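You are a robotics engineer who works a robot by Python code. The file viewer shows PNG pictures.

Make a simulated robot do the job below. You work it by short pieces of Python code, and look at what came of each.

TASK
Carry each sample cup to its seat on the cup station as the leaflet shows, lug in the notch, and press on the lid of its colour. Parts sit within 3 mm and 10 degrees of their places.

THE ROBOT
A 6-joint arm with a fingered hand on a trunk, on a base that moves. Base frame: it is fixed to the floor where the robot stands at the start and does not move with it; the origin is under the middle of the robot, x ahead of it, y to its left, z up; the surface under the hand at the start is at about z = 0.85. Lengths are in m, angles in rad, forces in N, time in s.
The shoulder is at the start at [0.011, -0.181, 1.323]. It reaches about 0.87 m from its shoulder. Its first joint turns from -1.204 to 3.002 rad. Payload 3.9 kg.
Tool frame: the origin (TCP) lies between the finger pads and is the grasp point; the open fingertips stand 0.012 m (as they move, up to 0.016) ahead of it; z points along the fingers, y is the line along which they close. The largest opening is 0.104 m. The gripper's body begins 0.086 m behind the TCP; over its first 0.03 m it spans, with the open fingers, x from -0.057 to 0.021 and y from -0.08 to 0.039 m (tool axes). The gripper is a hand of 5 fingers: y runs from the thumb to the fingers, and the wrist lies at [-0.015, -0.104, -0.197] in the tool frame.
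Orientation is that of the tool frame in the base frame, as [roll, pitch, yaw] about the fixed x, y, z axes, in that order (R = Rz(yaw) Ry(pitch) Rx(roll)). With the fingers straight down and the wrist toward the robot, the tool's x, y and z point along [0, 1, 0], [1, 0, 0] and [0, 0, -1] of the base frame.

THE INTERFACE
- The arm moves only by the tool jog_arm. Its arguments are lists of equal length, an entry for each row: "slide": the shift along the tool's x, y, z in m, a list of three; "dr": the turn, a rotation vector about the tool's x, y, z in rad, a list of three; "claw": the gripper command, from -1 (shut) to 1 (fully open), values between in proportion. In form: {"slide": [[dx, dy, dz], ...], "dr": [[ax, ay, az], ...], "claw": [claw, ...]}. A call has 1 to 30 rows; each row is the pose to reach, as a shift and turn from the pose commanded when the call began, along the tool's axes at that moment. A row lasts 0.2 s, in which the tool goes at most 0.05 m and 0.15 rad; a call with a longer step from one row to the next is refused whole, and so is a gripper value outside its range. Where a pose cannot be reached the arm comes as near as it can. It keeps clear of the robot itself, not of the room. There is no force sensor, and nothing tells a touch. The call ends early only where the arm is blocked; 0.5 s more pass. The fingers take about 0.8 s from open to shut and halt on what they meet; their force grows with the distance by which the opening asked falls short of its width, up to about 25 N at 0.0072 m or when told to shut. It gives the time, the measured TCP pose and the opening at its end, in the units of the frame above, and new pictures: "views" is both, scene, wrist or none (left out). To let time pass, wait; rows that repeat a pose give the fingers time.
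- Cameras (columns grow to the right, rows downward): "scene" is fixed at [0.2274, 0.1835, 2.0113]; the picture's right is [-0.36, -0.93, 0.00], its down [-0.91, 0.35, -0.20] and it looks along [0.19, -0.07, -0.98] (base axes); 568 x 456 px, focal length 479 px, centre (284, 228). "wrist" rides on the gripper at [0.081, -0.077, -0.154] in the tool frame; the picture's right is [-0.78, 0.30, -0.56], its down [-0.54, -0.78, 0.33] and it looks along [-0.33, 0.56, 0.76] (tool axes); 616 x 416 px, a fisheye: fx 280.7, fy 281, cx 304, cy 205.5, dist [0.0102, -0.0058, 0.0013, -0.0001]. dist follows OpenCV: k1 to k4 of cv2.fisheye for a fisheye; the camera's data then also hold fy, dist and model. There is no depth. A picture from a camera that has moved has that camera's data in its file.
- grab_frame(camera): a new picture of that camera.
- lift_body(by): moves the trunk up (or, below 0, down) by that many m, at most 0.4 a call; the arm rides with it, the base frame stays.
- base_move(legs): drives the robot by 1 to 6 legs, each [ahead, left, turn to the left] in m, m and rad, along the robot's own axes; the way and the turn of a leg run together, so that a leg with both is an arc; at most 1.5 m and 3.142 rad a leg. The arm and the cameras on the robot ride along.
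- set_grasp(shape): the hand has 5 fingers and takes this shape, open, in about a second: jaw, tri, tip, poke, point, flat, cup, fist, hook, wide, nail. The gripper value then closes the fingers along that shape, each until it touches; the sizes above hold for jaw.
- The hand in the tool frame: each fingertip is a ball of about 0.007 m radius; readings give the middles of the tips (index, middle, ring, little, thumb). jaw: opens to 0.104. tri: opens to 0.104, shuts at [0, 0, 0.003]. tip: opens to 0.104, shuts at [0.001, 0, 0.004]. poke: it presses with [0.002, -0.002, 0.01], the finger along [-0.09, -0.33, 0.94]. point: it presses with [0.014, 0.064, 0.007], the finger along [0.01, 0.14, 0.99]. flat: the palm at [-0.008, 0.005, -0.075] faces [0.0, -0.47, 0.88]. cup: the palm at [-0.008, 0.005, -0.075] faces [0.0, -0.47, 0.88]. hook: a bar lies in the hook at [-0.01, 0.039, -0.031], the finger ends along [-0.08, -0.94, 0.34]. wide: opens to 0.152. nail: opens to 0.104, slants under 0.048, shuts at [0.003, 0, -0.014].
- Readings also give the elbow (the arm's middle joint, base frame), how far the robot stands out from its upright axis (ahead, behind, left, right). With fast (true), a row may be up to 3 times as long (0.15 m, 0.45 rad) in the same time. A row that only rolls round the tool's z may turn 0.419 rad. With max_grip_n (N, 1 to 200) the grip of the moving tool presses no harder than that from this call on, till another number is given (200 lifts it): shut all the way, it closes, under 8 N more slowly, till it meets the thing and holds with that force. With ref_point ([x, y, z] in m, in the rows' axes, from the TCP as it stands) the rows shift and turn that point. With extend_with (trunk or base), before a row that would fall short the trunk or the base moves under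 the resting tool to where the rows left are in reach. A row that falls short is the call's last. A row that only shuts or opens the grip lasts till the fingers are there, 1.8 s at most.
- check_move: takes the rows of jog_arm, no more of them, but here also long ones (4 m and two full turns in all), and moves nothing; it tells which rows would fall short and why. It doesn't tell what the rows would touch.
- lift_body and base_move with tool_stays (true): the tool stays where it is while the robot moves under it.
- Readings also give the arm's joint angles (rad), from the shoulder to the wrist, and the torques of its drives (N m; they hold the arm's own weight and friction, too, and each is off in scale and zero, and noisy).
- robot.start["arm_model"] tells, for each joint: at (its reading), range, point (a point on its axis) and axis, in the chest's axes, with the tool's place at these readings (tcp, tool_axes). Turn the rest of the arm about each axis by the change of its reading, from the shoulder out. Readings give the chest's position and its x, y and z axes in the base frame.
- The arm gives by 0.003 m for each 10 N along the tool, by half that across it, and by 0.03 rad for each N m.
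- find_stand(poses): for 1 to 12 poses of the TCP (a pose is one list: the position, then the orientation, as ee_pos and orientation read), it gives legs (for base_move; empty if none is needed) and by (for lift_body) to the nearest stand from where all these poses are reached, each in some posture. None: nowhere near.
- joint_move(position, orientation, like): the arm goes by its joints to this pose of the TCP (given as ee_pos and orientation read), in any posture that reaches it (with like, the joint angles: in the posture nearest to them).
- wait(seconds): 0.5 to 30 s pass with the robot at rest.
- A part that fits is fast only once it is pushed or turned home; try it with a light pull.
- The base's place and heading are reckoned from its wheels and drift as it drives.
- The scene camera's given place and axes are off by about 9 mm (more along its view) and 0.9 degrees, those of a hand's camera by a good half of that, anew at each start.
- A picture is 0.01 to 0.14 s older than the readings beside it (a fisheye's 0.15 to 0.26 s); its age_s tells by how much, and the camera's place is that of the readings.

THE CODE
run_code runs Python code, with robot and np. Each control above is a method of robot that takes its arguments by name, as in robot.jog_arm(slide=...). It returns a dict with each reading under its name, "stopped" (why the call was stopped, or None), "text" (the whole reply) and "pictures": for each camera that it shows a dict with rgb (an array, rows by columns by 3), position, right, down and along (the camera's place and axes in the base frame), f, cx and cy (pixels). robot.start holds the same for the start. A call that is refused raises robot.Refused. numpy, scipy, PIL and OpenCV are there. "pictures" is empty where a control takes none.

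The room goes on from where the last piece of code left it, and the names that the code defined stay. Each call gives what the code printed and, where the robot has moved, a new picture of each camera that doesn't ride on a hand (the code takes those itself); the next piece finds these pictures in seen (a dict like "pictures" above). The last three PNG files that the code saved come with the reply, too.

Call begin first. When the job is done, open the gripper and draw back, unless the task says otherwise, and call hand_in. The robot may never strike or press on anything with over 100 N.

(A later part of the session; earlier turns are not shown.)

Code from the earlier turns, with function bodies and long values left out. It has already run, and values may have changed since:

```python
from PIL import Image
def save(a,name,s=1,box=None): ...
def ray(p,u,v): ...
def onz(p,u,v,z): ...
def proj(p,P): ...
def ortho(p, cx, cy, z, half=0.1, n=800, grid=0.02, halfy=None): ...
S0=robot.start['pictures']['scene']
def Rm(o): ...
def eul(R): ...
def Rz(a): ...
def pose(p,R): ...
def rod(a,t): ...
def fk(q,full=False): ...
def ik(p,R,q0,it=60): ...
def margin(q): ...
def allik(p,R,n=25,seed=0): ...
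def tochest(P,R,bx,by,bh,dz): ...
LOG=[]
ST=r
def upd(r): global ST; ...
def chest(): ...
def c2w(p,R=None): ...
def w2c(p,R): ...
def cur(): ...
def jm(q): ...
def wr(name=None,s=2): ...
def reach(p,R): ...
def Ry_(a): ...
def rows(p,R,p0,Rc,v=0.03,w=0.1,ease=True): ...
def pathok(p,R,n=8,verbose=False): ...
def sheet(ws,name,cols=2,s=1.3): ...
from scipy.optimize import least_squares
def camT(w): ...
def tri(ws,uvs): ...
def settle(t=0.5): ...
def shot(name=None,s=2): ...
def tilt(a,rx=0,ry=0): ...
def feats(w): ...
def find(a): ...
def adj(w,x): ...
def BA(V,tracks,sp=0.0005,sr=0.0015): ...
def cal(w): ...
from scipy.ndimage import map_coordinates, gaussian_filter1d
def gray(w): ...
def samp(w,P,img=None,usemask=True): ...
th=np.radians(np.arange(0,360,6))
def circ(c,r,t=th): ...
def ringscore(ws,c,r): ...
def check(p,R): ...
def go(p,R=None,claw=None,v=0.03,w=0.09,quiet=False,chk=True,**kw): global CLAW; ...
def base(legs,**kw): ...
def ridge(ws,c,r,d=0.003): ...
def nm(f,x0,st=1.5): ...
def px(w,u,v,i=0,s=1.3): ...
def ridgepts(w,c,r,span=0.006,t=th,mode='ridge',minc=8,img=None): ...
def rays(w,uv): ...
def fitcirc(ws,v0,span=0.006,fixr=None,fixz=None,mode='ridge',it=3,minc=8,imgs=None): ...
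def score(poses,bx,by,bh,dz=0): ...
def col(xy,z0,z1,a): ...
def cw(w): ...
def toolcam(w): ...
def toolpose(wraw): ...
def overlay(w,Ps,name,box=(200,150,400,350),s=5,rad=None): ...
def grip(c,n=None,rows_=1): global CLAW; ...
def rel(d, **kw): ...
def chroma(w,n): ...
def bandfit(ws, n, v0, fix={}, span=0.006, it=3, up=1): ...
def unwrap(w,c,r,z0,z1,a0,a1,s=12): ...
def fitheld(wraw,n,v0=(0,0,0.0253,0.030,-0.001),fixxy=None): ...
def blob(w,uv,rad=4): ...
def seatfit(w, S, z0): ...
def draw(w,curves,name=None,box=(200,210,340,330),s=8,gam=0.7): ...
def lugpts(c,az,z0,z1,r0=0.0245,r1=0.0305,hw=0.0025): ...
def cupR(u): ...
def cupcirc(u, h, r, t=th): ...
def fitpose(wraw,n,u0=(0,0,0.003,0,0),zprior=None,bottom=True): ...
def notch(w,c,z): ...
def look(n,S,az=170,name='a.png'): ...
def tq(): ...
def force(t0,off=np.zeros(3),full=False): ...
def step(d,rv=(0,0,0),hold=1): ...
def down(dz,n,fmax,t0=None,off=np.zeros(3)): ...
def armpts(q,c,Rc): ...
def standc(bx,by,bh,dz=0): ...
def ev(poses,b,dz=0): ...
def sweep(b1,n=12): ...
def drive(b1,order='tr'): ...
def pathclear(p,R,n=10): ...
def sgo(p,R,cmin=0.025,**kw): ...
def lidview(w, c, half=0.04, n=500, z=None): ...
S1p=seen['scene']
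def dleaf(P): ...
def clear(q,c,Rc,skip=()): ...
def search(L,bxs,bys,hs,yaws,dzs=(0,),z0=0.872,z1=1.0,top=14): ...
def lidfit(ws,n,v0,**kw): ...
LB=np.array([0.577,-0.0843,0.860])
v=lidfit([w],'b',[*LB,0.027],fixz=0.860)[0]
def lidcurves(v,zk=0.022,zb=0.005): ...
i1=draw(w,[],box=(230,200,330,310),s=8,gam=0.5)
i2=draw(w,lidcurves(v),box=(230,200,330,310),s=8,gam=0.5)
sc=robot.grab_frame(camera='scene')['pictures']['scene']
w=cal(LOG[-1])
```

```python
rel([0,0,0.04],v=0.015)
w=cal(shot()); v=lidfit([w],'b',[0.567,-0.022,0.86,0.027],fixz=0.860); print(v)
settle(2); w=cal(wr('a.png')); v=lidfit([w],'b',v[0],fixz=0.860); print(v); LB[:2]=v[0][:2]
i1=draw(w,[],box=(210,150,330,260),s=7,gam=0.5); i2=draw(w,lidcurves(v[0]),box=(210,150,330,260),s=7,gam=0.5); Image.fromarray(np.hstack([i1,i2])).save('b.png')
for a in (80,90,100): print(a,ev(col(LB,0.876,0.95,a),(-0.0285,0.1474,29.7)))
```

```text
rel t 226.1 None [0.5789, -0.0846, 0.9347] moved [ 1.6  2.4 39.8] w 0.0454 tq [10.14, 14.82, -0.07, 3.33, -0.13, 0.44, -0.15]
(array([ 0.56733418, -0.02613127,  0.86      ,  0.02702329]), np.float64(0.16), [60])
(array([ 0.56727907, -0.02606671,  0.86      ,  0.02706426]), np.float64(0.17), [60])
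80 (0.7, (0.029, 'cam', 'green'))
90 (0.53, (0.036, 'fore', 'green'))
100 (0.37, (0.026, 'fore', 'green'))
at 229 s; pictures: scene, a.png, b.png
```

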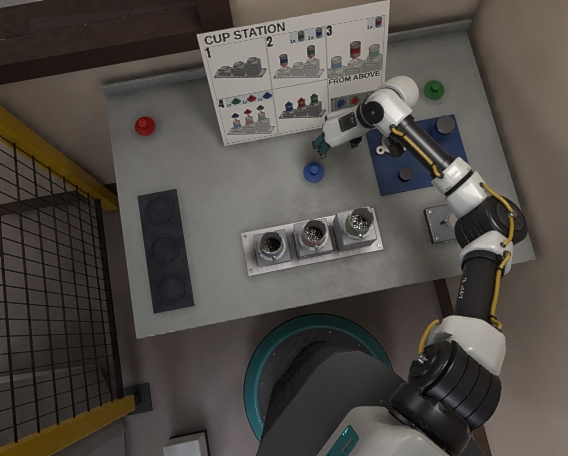

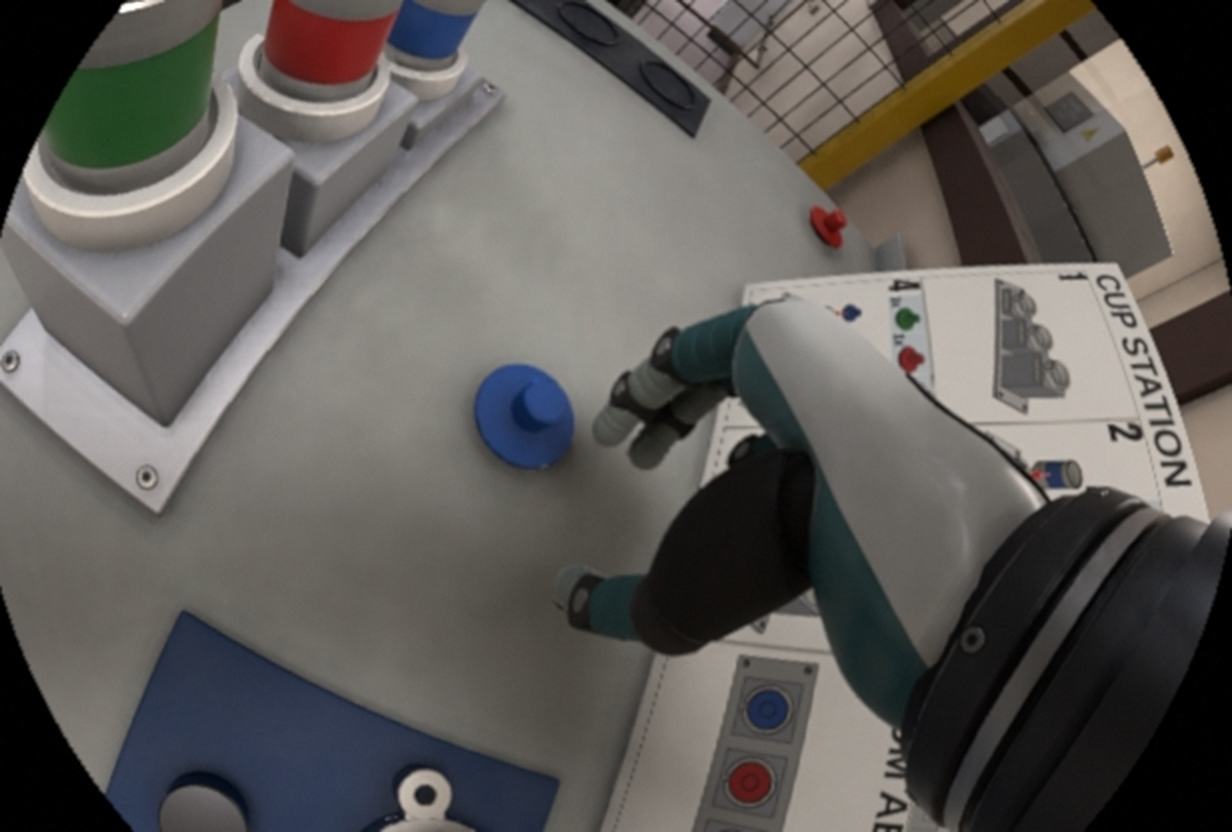

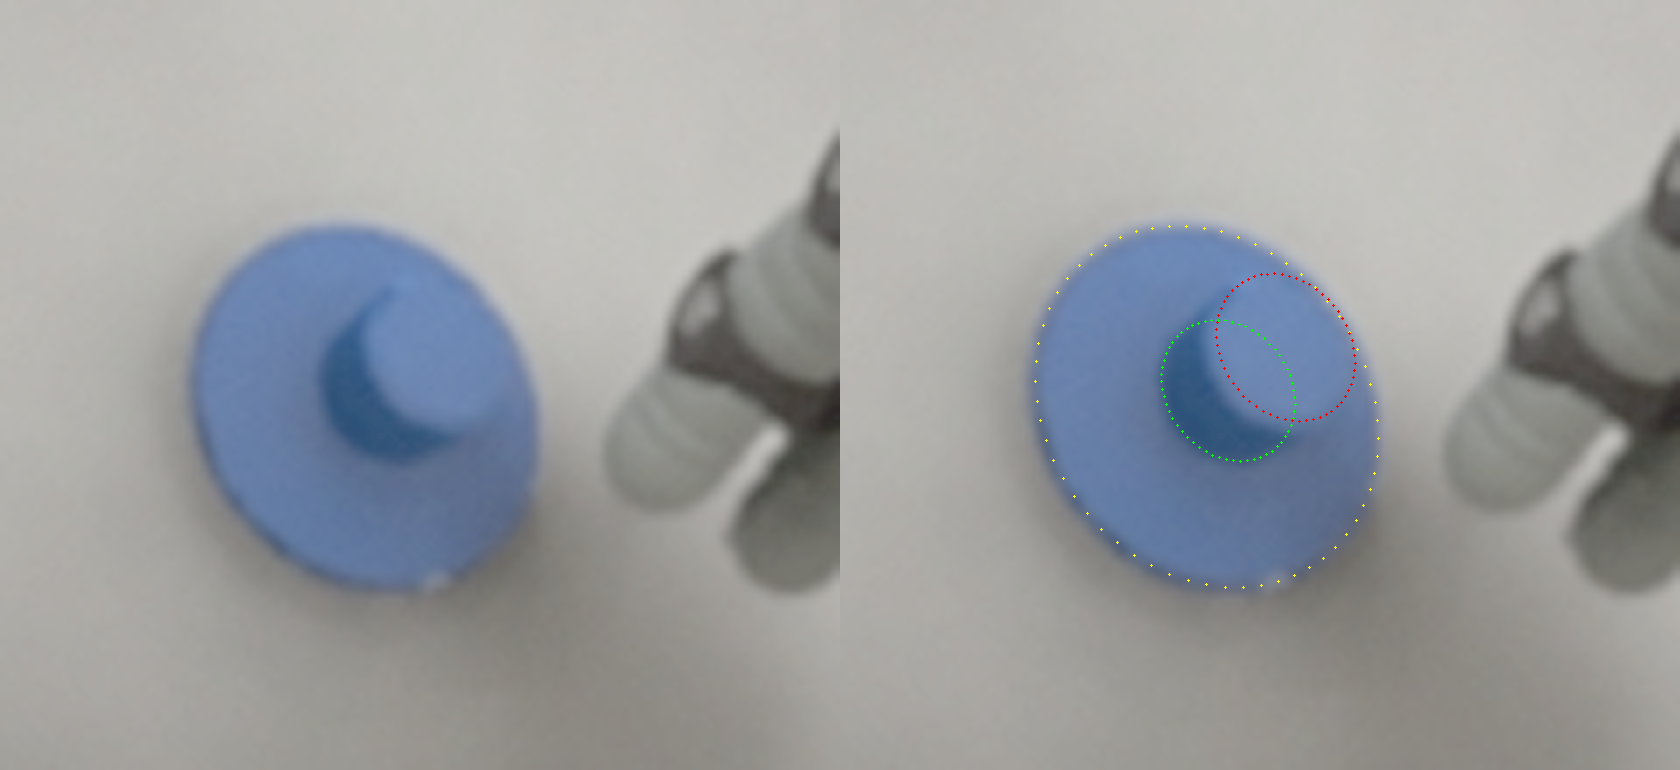

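```python
def lidnow(n,L,name=None):
    w=cal(shot()); v,e,k=lidfit([w],n,[*L,0.027],fixz=0.860); p,R=toolpose(LOG[-1])
    print('lid',v.round(4),e,k,'tcp',p.round(4),'lid-tcp mm',((v[:2]-p[:2])*1000).round(1))
    if name:
        b=(235,195,345,315); Image.fromarray(np.hstack([draw(w,[],box=b,s=7,gam=0.6),draw(w,lidcurves(v,0.019),box=b,s=7,gam=0.6)])).save(name)
    return v,p,k[0]
sgo([*LB[:2],0.935],Ry_(87),v=0.015)
v,p,k=lidnow('b',LB); assert k>30 and np.linalg.norm(v[:2]-LB[:2])<0.005
sgo([*v[:2],0.90],Ry_(87),v=0.012)
v,p,k=lidnow('b',LB,'a.png')
```

```text
clear (0.07, 'cam', 'green')
t 230.2 pos [0.5669, -0.0272, 0.9364] err [-0.4 -1.1  1.4] deg [-0.03  0.17  0.22] w 0.0454 q [0.216, 0.923, 0.0, 1.503, 1.47, -1.417, -1.056]
lid [ 0.5668 -0.0267  0.86    0.0269] 0.16 [60] tcp [ 0.5656 -0.0274  0.9359] lid-tcp mm [1.2 0.6]
clear (0.05, 'cam', 'green')
t 232.2 pos [0.564, -0.0269, 0.8985] err [-2.8 -0.2 -1.5] deg [-0.11 -0.4  -0.19] w 0.0454 q [0.208, 0.857, 0.0, 1.436, 1.408, -1.388, -1.122]
lid [ 0.5682 -0.0244  0.86    0.0272] 0.17 [47] tcp [ 0.5659 -0.0249  0.8987] lid-tcp mm [2.3 0.4]
at 233 s; pictures: scene, a.png
```

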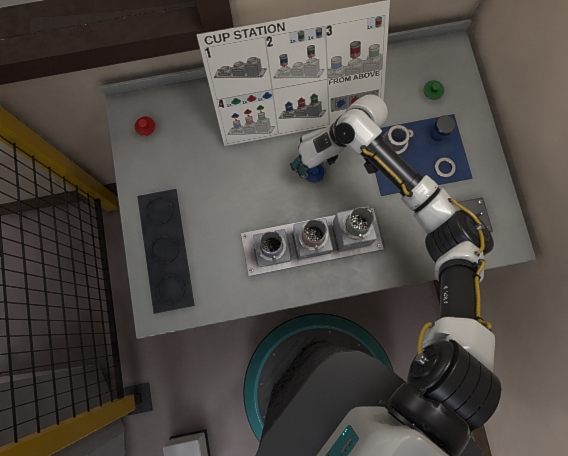

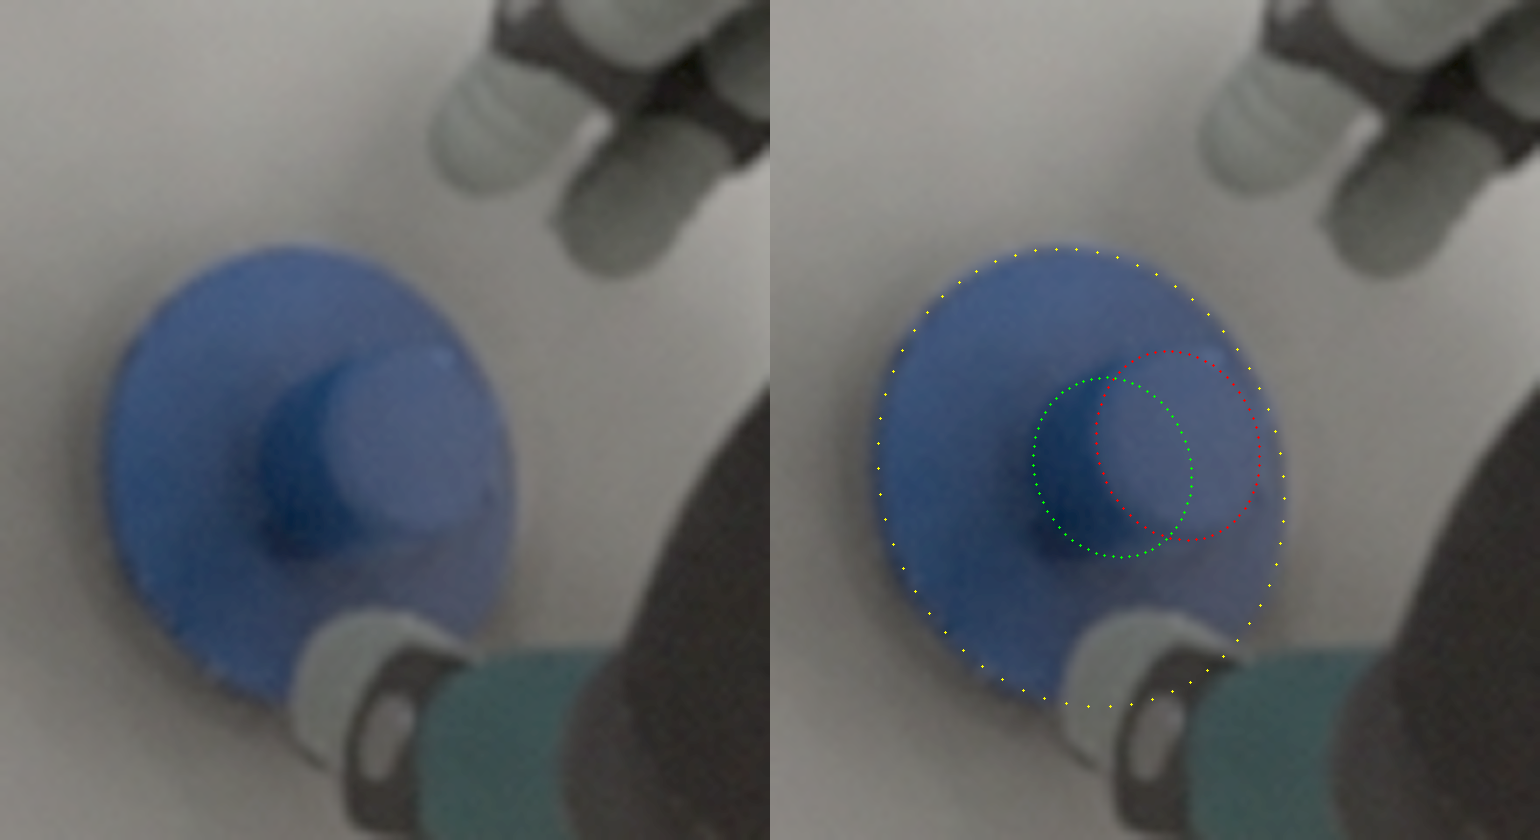

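```python
rel([0.002,0.0,-0.012],v=0.006); settle(); t0=tq()
rel([0,0,0.8768-ST['ee_pos'][2]],v=0.005); 
v,p,k=lidnow('b',LB,'a.png'); print(force(t0))
```

```text
rel t 234.0 None [0.5672, -0.0252, 0.887] moved [  2.3   0.7 -10.9] w 0.0454 tq [11.31, 12.66, 0.05, 4.74, -0.16, 0.35, -0.21]
rel t 235.8 None [0.567, -0.0265, 0.8777] moved [-0.2 -1.4 -9.4] w 0.0454 tq [11.63, 12.41, -0.55, 4.93, -0.08, 0.49, -0.2]
lid [ 0.5666 -0.0257  0.86    0.027 ] 0.24 [39] tcp [ 0.5668 -0.026   0.8762] lid-tcp mm [-0.2  0.2]
-0.46179539424219046
at 236 s; pictures: scene, a.png
```

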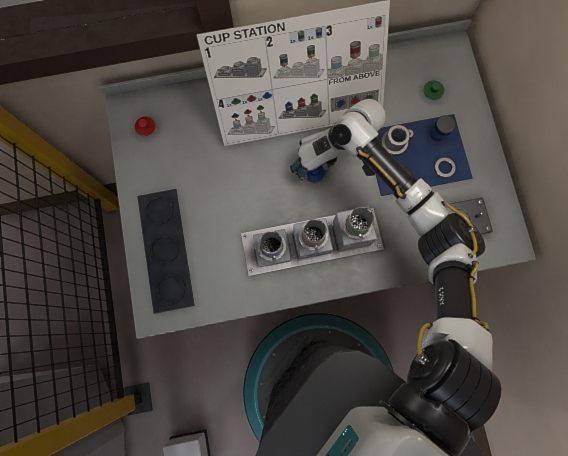

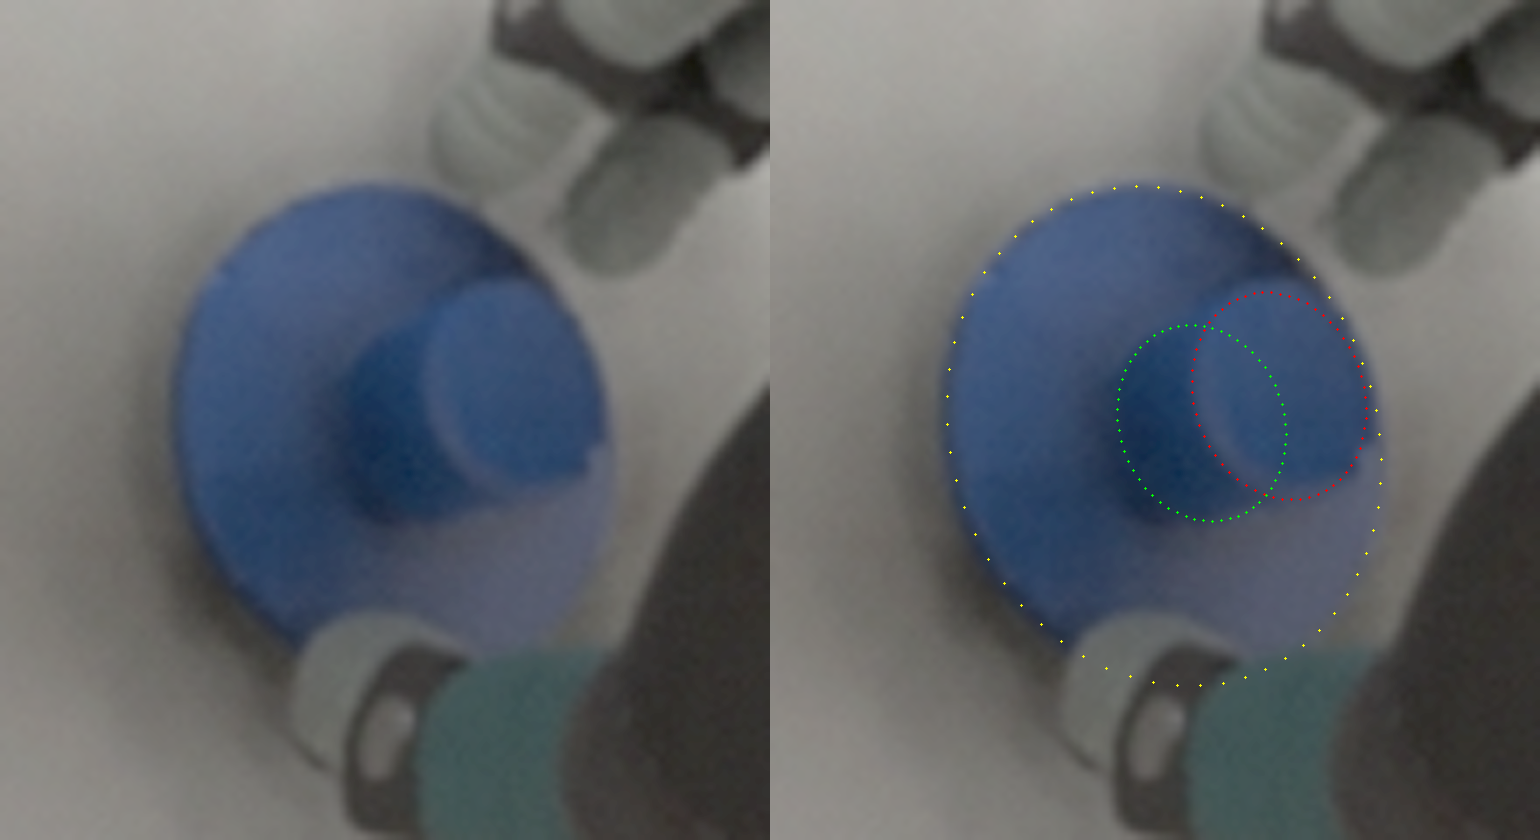

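```python
wpre=LOG[-1]
grip(cw(0.03)); grip(-1,10); wg=shot()
rel([0,0,0.03],v=0.008); wl=shot(); print(ST['fingertips'])
def lidcirc(u,h,r,t=th): return u[:3]+np.stack([r*np.cos(t),r*np.sin(t),np.full_like(t,-h)],-1)@cupR(u).T
def fitlid(wraw,n,u0=(0,0,0.0162,0,0),name=None,prior=True):
    w=toolcam(wraw); u=np.array(u0,float); ch=chroma(w,n); o=np.array(w['position']); ss=np.linspace(-1,1,41); tt=np.radians(np.arange(-100,80,3.))
    for it in range(4):
        D=[]; sp=0.006 if it==0 else 0.003
        P=np.stack([lidcirc(u,0,0.027+s_*sp,tt) for s_ in ss],1)
        for a,Pk in zip(samp(w,P,ch,False),P):
            f=-gaussian_filter1d(a,3,order=1,mode='nearest')*8; j=f.argmax()
            uv=proj(w,Pk[j])
            if (uv[0]>272 and uv[1]>262) or (uv[0]>290 and uv[1]<245): continue
            if 2<j<38 and f[j]>5: D.append(ray(w,*uv))
        D=np.array(D)
        def res(u):
            Rc=cupR(u); O=(o-u[:3])@Rc; Dc=D@Rc; P=O+Dc*(-O[2]/Dc[:,2])[:,None]
            k=u[:3]-Rc[:,2]*0.013
            return np.r_[(np.hypot(P[:,0],P[:,1])-0.027)*1000,(k[:2]-KC)*1000*0.6,(u[2]-u0[2])*300,np.degrees(u[3:])*0.1]
        s=least_squares(res,u,loss='soft_l1',f_scale=0.5,x_scale=[1e-3]*3+[.02]*2); u=s.x
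    print('lid in tool',(u[:3]*1000).round(1),'lean',np.degrees(cupR(u)[:2,2]).round(1),len(D),np.median(np.abs(s.fun)).round(2))
    return u
KC=np.array([0,0.0005])
b=(235,195,345,315); ims=[]
for w_ in (wpre,wg,wl):
    u=fitlid(w_,'b'); ims.append(draw(toolcam(w_),[(lidcirc(u,0,0.027),(255,255,0)),(lidcirc(u,0.019,0.0105),(255,0,0)),(lidcirc(u,0.005,0.0105),(0,255,0))],box=b,s=5,gam=0.6))
Image.fromarray(np.hstack(ims)).save('a.png')
```

```text
grip 237.7 None w 0.0282 [[0.0098, 0.0219, 0.0039], [-0.0098, 0.0219, 0.0033], [-0.0254, -0.0074, -0.0549], [-0.0367, -0.0075, -0.0606], [0.0, -0.022, 0.0033]] [0.5672, -0.0266, 0.8779]
grip 239.0 None w 0.0156 [[0.0089, 0.0136, 0.004], [-0.0095, 0.0154, 0.0044], [-0.0251, -0.0076, -0.0601], [-0.0369, -0.0085, -0.0667], [-0.0002, -0.0146, 0.0032]] [0.5671, -0.0266, 0.8779]
rel t 241.2 None [0.5688, -0.027, 0.9066] moved [ 1.7 -0.5 28.8] w 0.015 tq [11.36, 13.4, 0.15, 5.03, -0.02, 0.41, -0.14]
[[0.0079, 0.0141, 0.0041], [-0.0089, 0.014, 0.0023], [-0.0252, -0.0046, -0.0662], [-0.0365, -0.0053, -0.0713], [0.0002, -0.0148, 0.003]]
lid in tool [-0.4  0.9 16.7] lean [-2.9  2. ] 44 0.15
lid in tool [-0.8  0.1 16.5] lean [-2.3  1.6] 44 0.14
lid in tool [-1.   0.2 16.7] lean [-4.   1.5] 44 0.02
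at 242 s; pictures: scene, a.png
```

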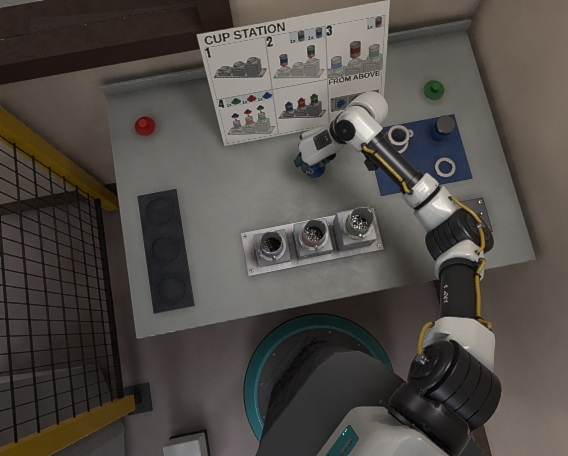

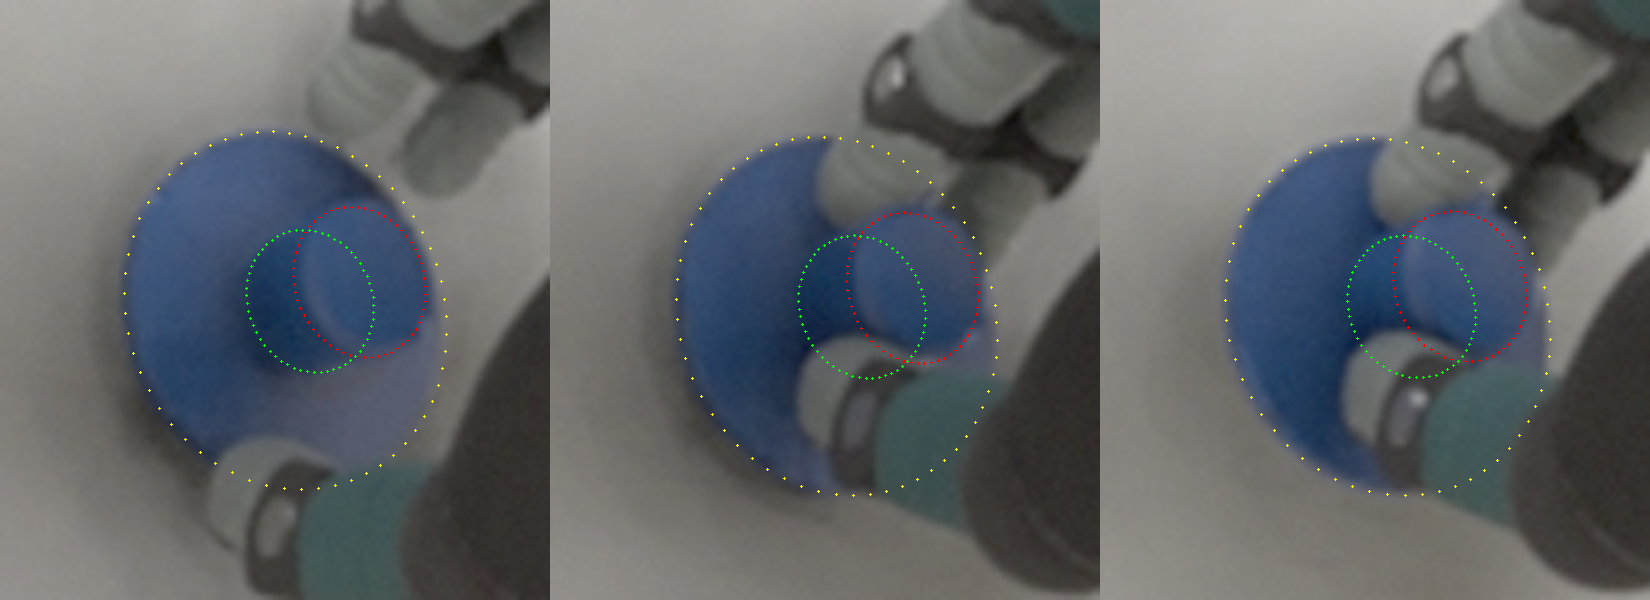

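```python
sgo([0.57,-0.03,1.02],Ry_(85),v=0.025)
sgo([0.53,0.10,1.09],Ry_(30),v=0.025)
for b in ((-0.11,0.22,25),(-0.11,0.25,22),(-0.1,0.2,28)):
    print(b,ev(col([0.4207,0.143],0.965,1.05,5),b),sweep(b))
```

```text
clear (0.053, 'cam', 'green')
t 243.7 pos [0.5676, -0.0289, 1.0197] err [-2.4  1.1 -0.3] deg [-0.01  0.23  0.21] w 0.015 q [0.237, 1.1, 0.0, 1.632, 1.613, -1.422, -0.883]
clear (0.033, 'fore', 'green')
t 247.2 pos [0.5317, 0.0994, 1.0915] err [ 1.7 -0.6  1.5] deg [-0.12  0.1   0.15] w 0.0154 q [0.354, 0.534, 0.0, 2.187, 0.527, -1.812, 0.298]
(-0.11, 0.22, 25) (0.16, (0.071, 'palm', 'red')) ((0.033, 'fore', 'green'), array([0.444, 0.127, 1.095]))
(-0.11, 0.25, 22) (0.17, (0.071, 'palm', 'red')) ((0.033, 'fore', 'green'), array([0.438, 0.128, 1.095]))
(-0.1, 0.2, 28) (0.13, (0.071, 'palm', 'red')) ((0.033, 'fore', 'green'), array([0.458, 0.136, 1.095]))
at 247 s; pictures: scene
```

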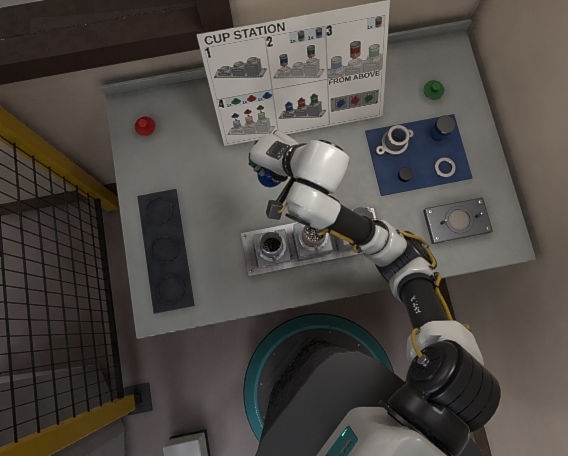

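```python
b=(-0.14,0.24,26); print(ev(col([0.4207,0.143],0.965,1.06,8),b),sweep(b))
drive(b)
sgo([0.465,0.125,1.04],Ry_(8),v=0.02)
w=cal(shot('a.png')); v,e,k=fitcirc([w],[0.4207,0.143,0.951,0.0249],fixz=0.951); print(v,e,k); print(fitcirc([w],v,fixr=0.0249)); RB=v[:3].copy()
u=fitlid(LOG[-1],'b')
```

```text
(0.2, (0.07, 'palm', 'red')) ((0.033, 'fore', 'green'), array([0.415, 0.157, 1.095]))
base [-0.1399, 0.2406, 0.456] None [0.4163, 0.1567, 1.09] [0.515, 0.299, 0.284, 0.422]
clear (0.135, 'palm', 'red')
t 251.4 pos [0.4638, 0.1259, 1.0404] err [-1.2  0.9  0.4] deg [ 0.07 -0.08  0.15] w 0.0154 q [0.337, 0.456, 0.0, 1.974, 0.248, -1.676, 0.41]
[0.42177941 0.1452554  0.951      0.02517664] 0.34 [56]
(array([0.42116067, 0.14587813, 0.9540918 , 0.02489999]), np.float64(0.33), [56])
lid in tool [-1.2  0.1 16.5] lean [-3.5  1. ] 44 0.1
at 252 s; pictures: scene, a.png
```

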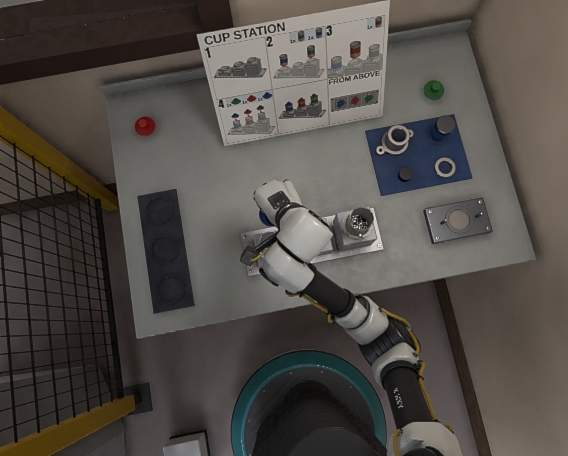

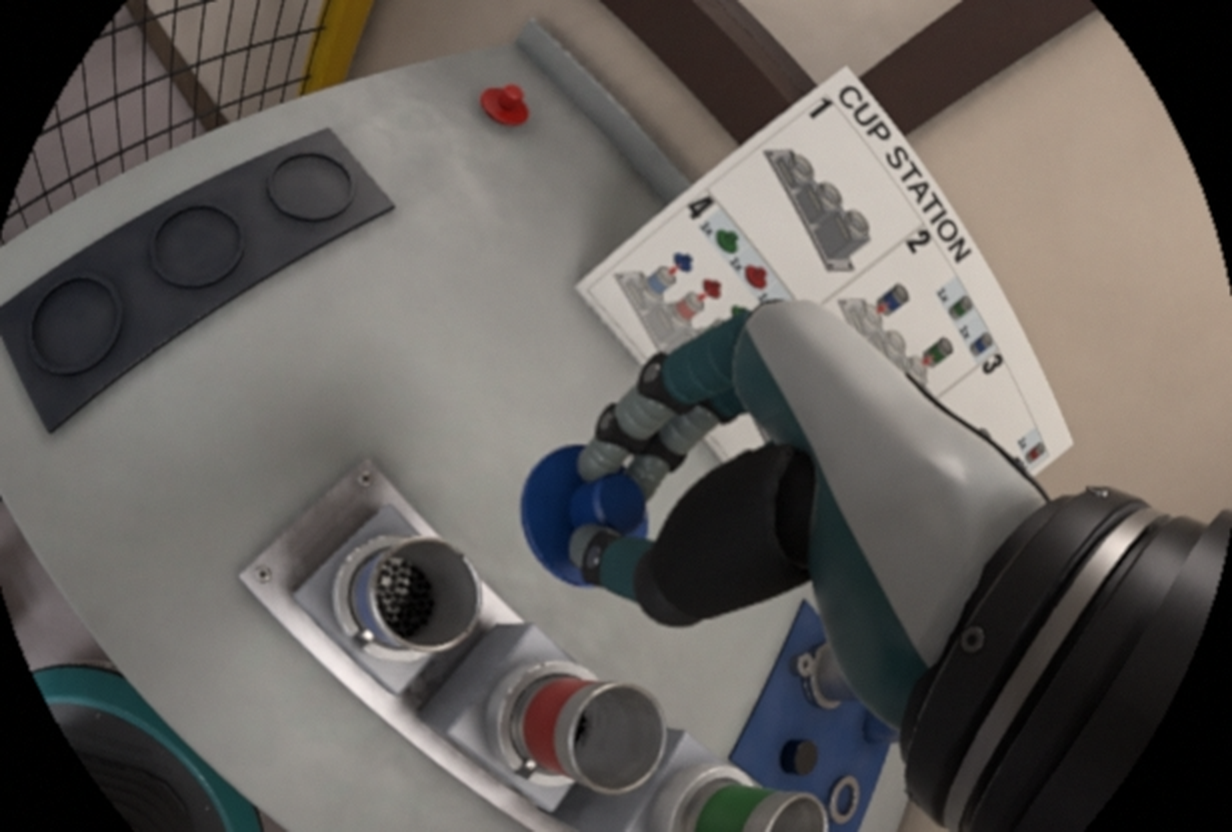

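```python
def lidlook(n,RIMc,name='a.png'):
    wr_=shot(); w=cal(wr_); p,R=toolpose(wr_); u=fitlid(wr_,n); lc=p+R@u[:3]
    o=np.array(w['position']); az=np.arctan2(o[1]-RIMc[1],o[0]-RIMc[0]); c=np.array(RIMc[:2]); z=RIMc[2]
    for k in range(2):
        uv=ridgepts(w,[*c,z],0.0249,0.004,t=az+np.radians(np.arange(-80,81,4.)),minc=8)
        if len(uv):
            ch=map_coordinates(gaussian_filter1d(chroma(w,n),1),[uv[:,1],uv[:,0]],order=1); uv=uv[ch<14]
        if len(uv)<6: break
        P=np.array([onz(w,*q,z)[:2] for q in uv]); s=least_squares(lambda c_:(np.linalg.norm(P-c_,axis=1)-0.0249)*1000,c,loss='cauchy',f_scale=0.3,x_scale=1e-3); c=s.x
    bf_=bandfit([w],n,[*RIMc[:2],0.0253,z-0.0455,z-0.0145],fix=[lambda u:(u[2]-0.0253)*30,lambda u:(u[3]-(z-0.0455))*10],span=0.004) if lc[2]-z>0.018 else None
    print('tcp',p.round(4),'ee',ST['ee_pos'],'lid',lc.round(4),'rim',c.round(4),len(uv),'rim-lid',((c-lc[:2])*1000).round(1),'prior-lid',((RIMc[:2]-lc[:2])*1000).round(1),'band',None if bf_ is None else (bf_[0][:2]-lc[:2]).round(4)*1000,'tilt',np.degrees(R[:2,2]).round(1))
    b=(215,200,335,320)
    Image.fromarray(np.hstack([draw(w,[],box=b,s=7),draw(w,[(circ([*c,z],0.0249),(255,255,0)),(circ(lc,0.027),(0,255,255)),(circ([*lc[:2],z],0.0249),(255,0,0))],box=b,s=7)])).save(name)
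    return c,lc
RB[:2]=[0.4216,0.1453]
sgo([RB[0]+0.0003,RB[1]+0.0005,1.015],Ry_(8),v=0.015)
lidlook('b',RB,'b.png')
sgo([RB[0]+0.0003,RB[1]+0.0005,0.992],Ry_(8),v=0.01)
c,lc=lidlook('b',RB)
```

```text
clear (0.117, 'palm', 'red')
t 253.4 pos [0.4227, 0.1443, 1.0153] err [ 0.8 -1.5  0.3] deg [-0.03 -0.21  0.15] w 0.0154 q [0.227, 0.342, 0.0, 2.079, 0.127, -1.681, 0.4]
lid in tool [-1.1  0.1 16.7] lean [-3.7  2.2] 44 0.15
tcp [0.4233 0.1446 1.0153] ee [0.4226, 0.1446, 1.0152] lid [0.4236 0.1435 0.9986] rim [0.4216 0.145 ] 39 rim-lid [-2.   1.5] prior-lid [-2.   1.8] band [-2.1  0.9] tilt [0.1 0.1]
clear (0.096, 'palm', 'red')
t 255.2 pos [0.4223, 0.1464, 0.992] err [0.4 0.6 0. ] deg [ 0.07 -0.08 -0.48] w 0.0154 q [0.192, 0.318, 0.0, 2.044, 0.094, -1.616, 0.398]
lid in tool [-1.  -0.  16.8] lean [-3.1  2.9] 44 0.15
tcp [0.4215 0.1455 0.9933] ee [0.4222, 0.1466, 0.992] lid [0.4216 0.1445 0.9765] rim [0.4203 0.1438] 35 rim-lid [-1.3 -0.8] prior-lid [-0.   0.8] band [-1.  -0.8] tilt [0. 0.]
at 256 s; pictures: scene, b.png, a.png
```

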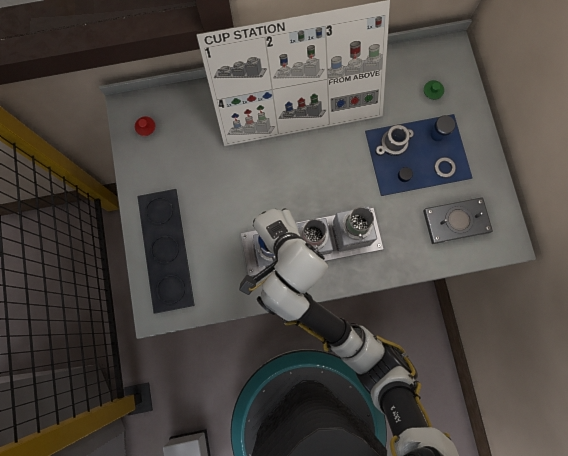

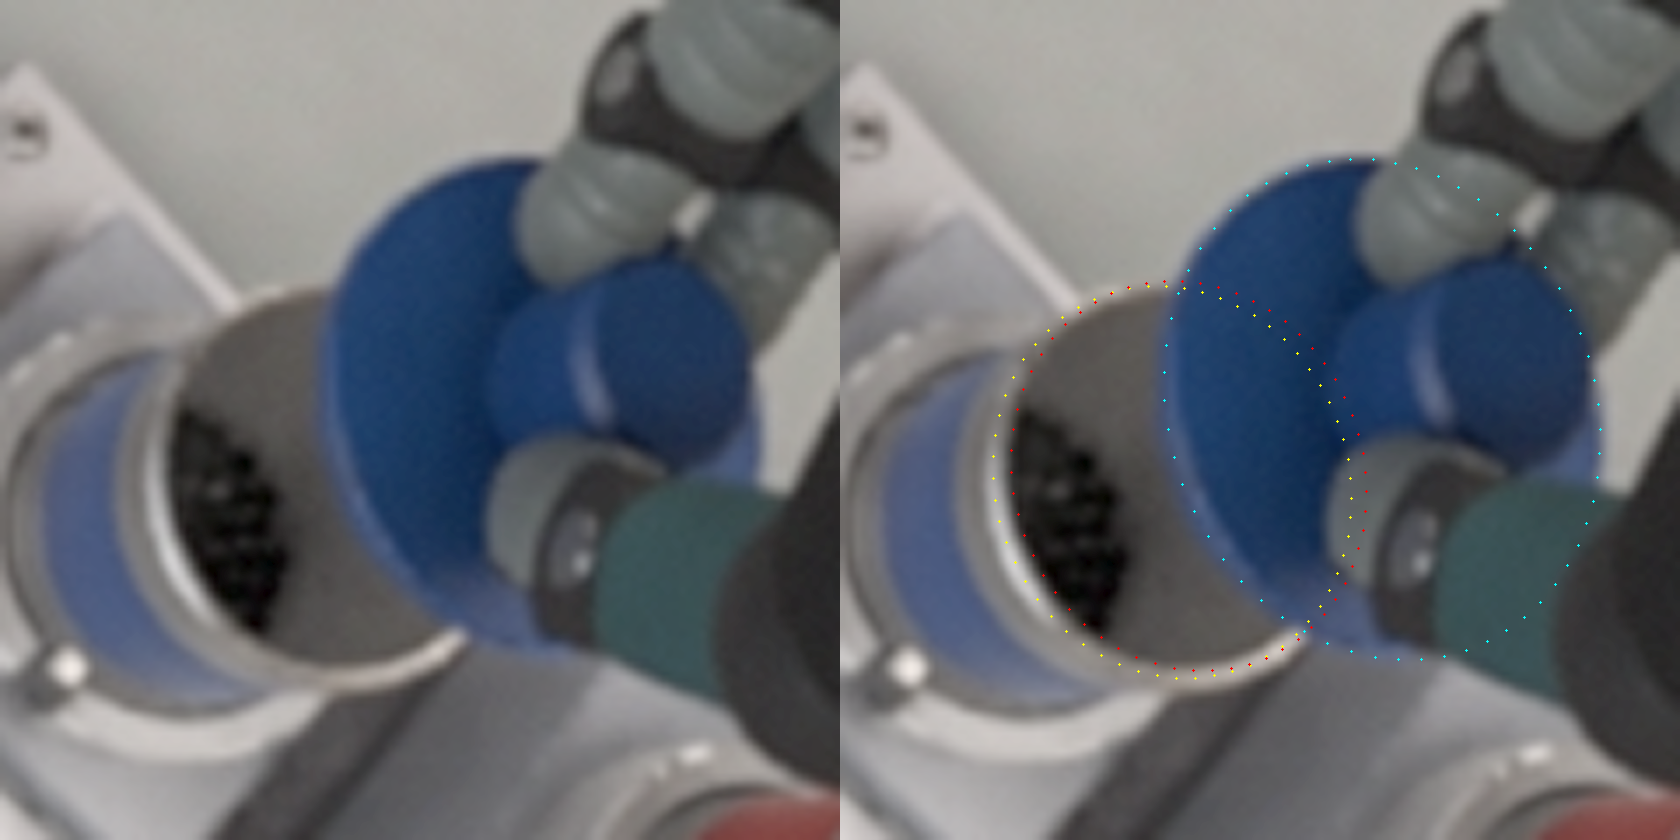

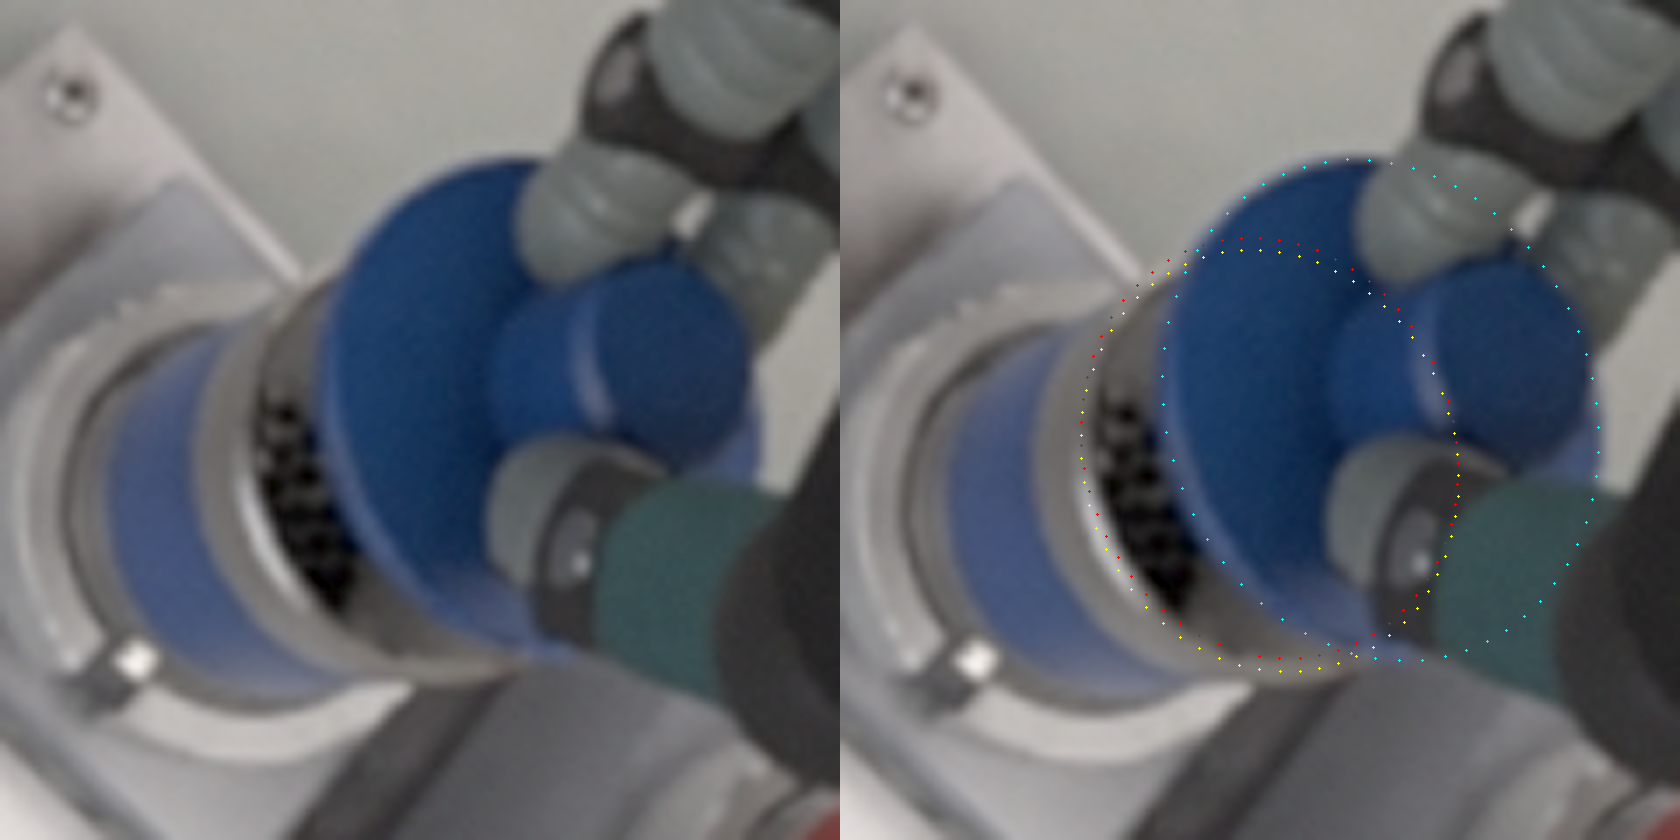

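```python
rel([-0.001,-0.0006,-0.010],v=0.005)
c,lc=lidlook('b',RB,'b.png')
t0=tq(); off=np.array([0,0,0.017])
down(0.0015,10,5,t0=t0,off=off)
c,lc=lidlook('b',RB)
```

```text
rel t 257.0 None [0.4211, 0.1457, 0.9814] moved [ -1.1  -0.9 -10.6] w 0.0154 tq [10.48, 5.89, -0.07, 5.95, -0.87, 0.89, -0.17]
lid in tool [-1.1  0.1 16.9] lean [-3.9  4. ] 44 0.15
tcp [0.4217 0.1441 0.9834] ee [0.4212, 0.1455, 0.9814] lid [0.422  0.143  0.9665] rim [0.4217 0.1432] 36 rim-lid [-0.3  0.2] prior-lid [-0.4  2.3] band None tilt [0.2 0. ]
0 [0.4213, 0.1455, 0.9792] Fz -0.1 [-1.   0.1  0.9] w 0.0154
1 [0.4216, 0.1453, 0.978] Fz 0.1 [-1.2 -0.1  1.3] w 0.0154
2 [0.4211, 0.1463, 0.9772] Fz -0.0 [-1.5  0.3  1.5] w 0.0154
3 [0.4206, 0.1467, 0.9747] Fz 1.2 [0.3 0.2 0.9] w 0.0154
4 [0.4206, 0.145, 0.9735] Fz -0.1 [-0.7  0.2  0.7] w 0.0154
5 [0.421, 0.1464, 0.972] Fz 0.2 [-1.4 -0.   1.7] w 0.0154
6 [0.4209, 0.1458, 0.9719] Fz 0.6 [-0.5 -0.1  1.1] w 0.0154
7 [0.421, 0.1459, 0.9716] Fz 2.9 [-1.3 -0.4  4.3] w 0.0154
8 [0.4203, 0.1464, 0.9702] Fz 3.8 [-2.4 -0.8  6.2] w 0.0157
9 [0.4202, 0.1461, 0.9704] Fz 6.5 [-1.8 -1.3  8.2] w 0.0138
lid in tool [-0.9 -0.1 16.7] lean [-2.5  1.6] 44 0.13
tcp [0.4217 0.1453 0.9706] ee [0.4203, 0.1461, 0.9704] lid [0.4218 0.1445 0.9539] rim [0.4204 0.1476] 30 rim-lid [-1.4  3.1] prior-lid [-0.2  0.8] band None tilt [0.4 0.2]
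at 264 s; pictures: scene, b.png, a.png
```

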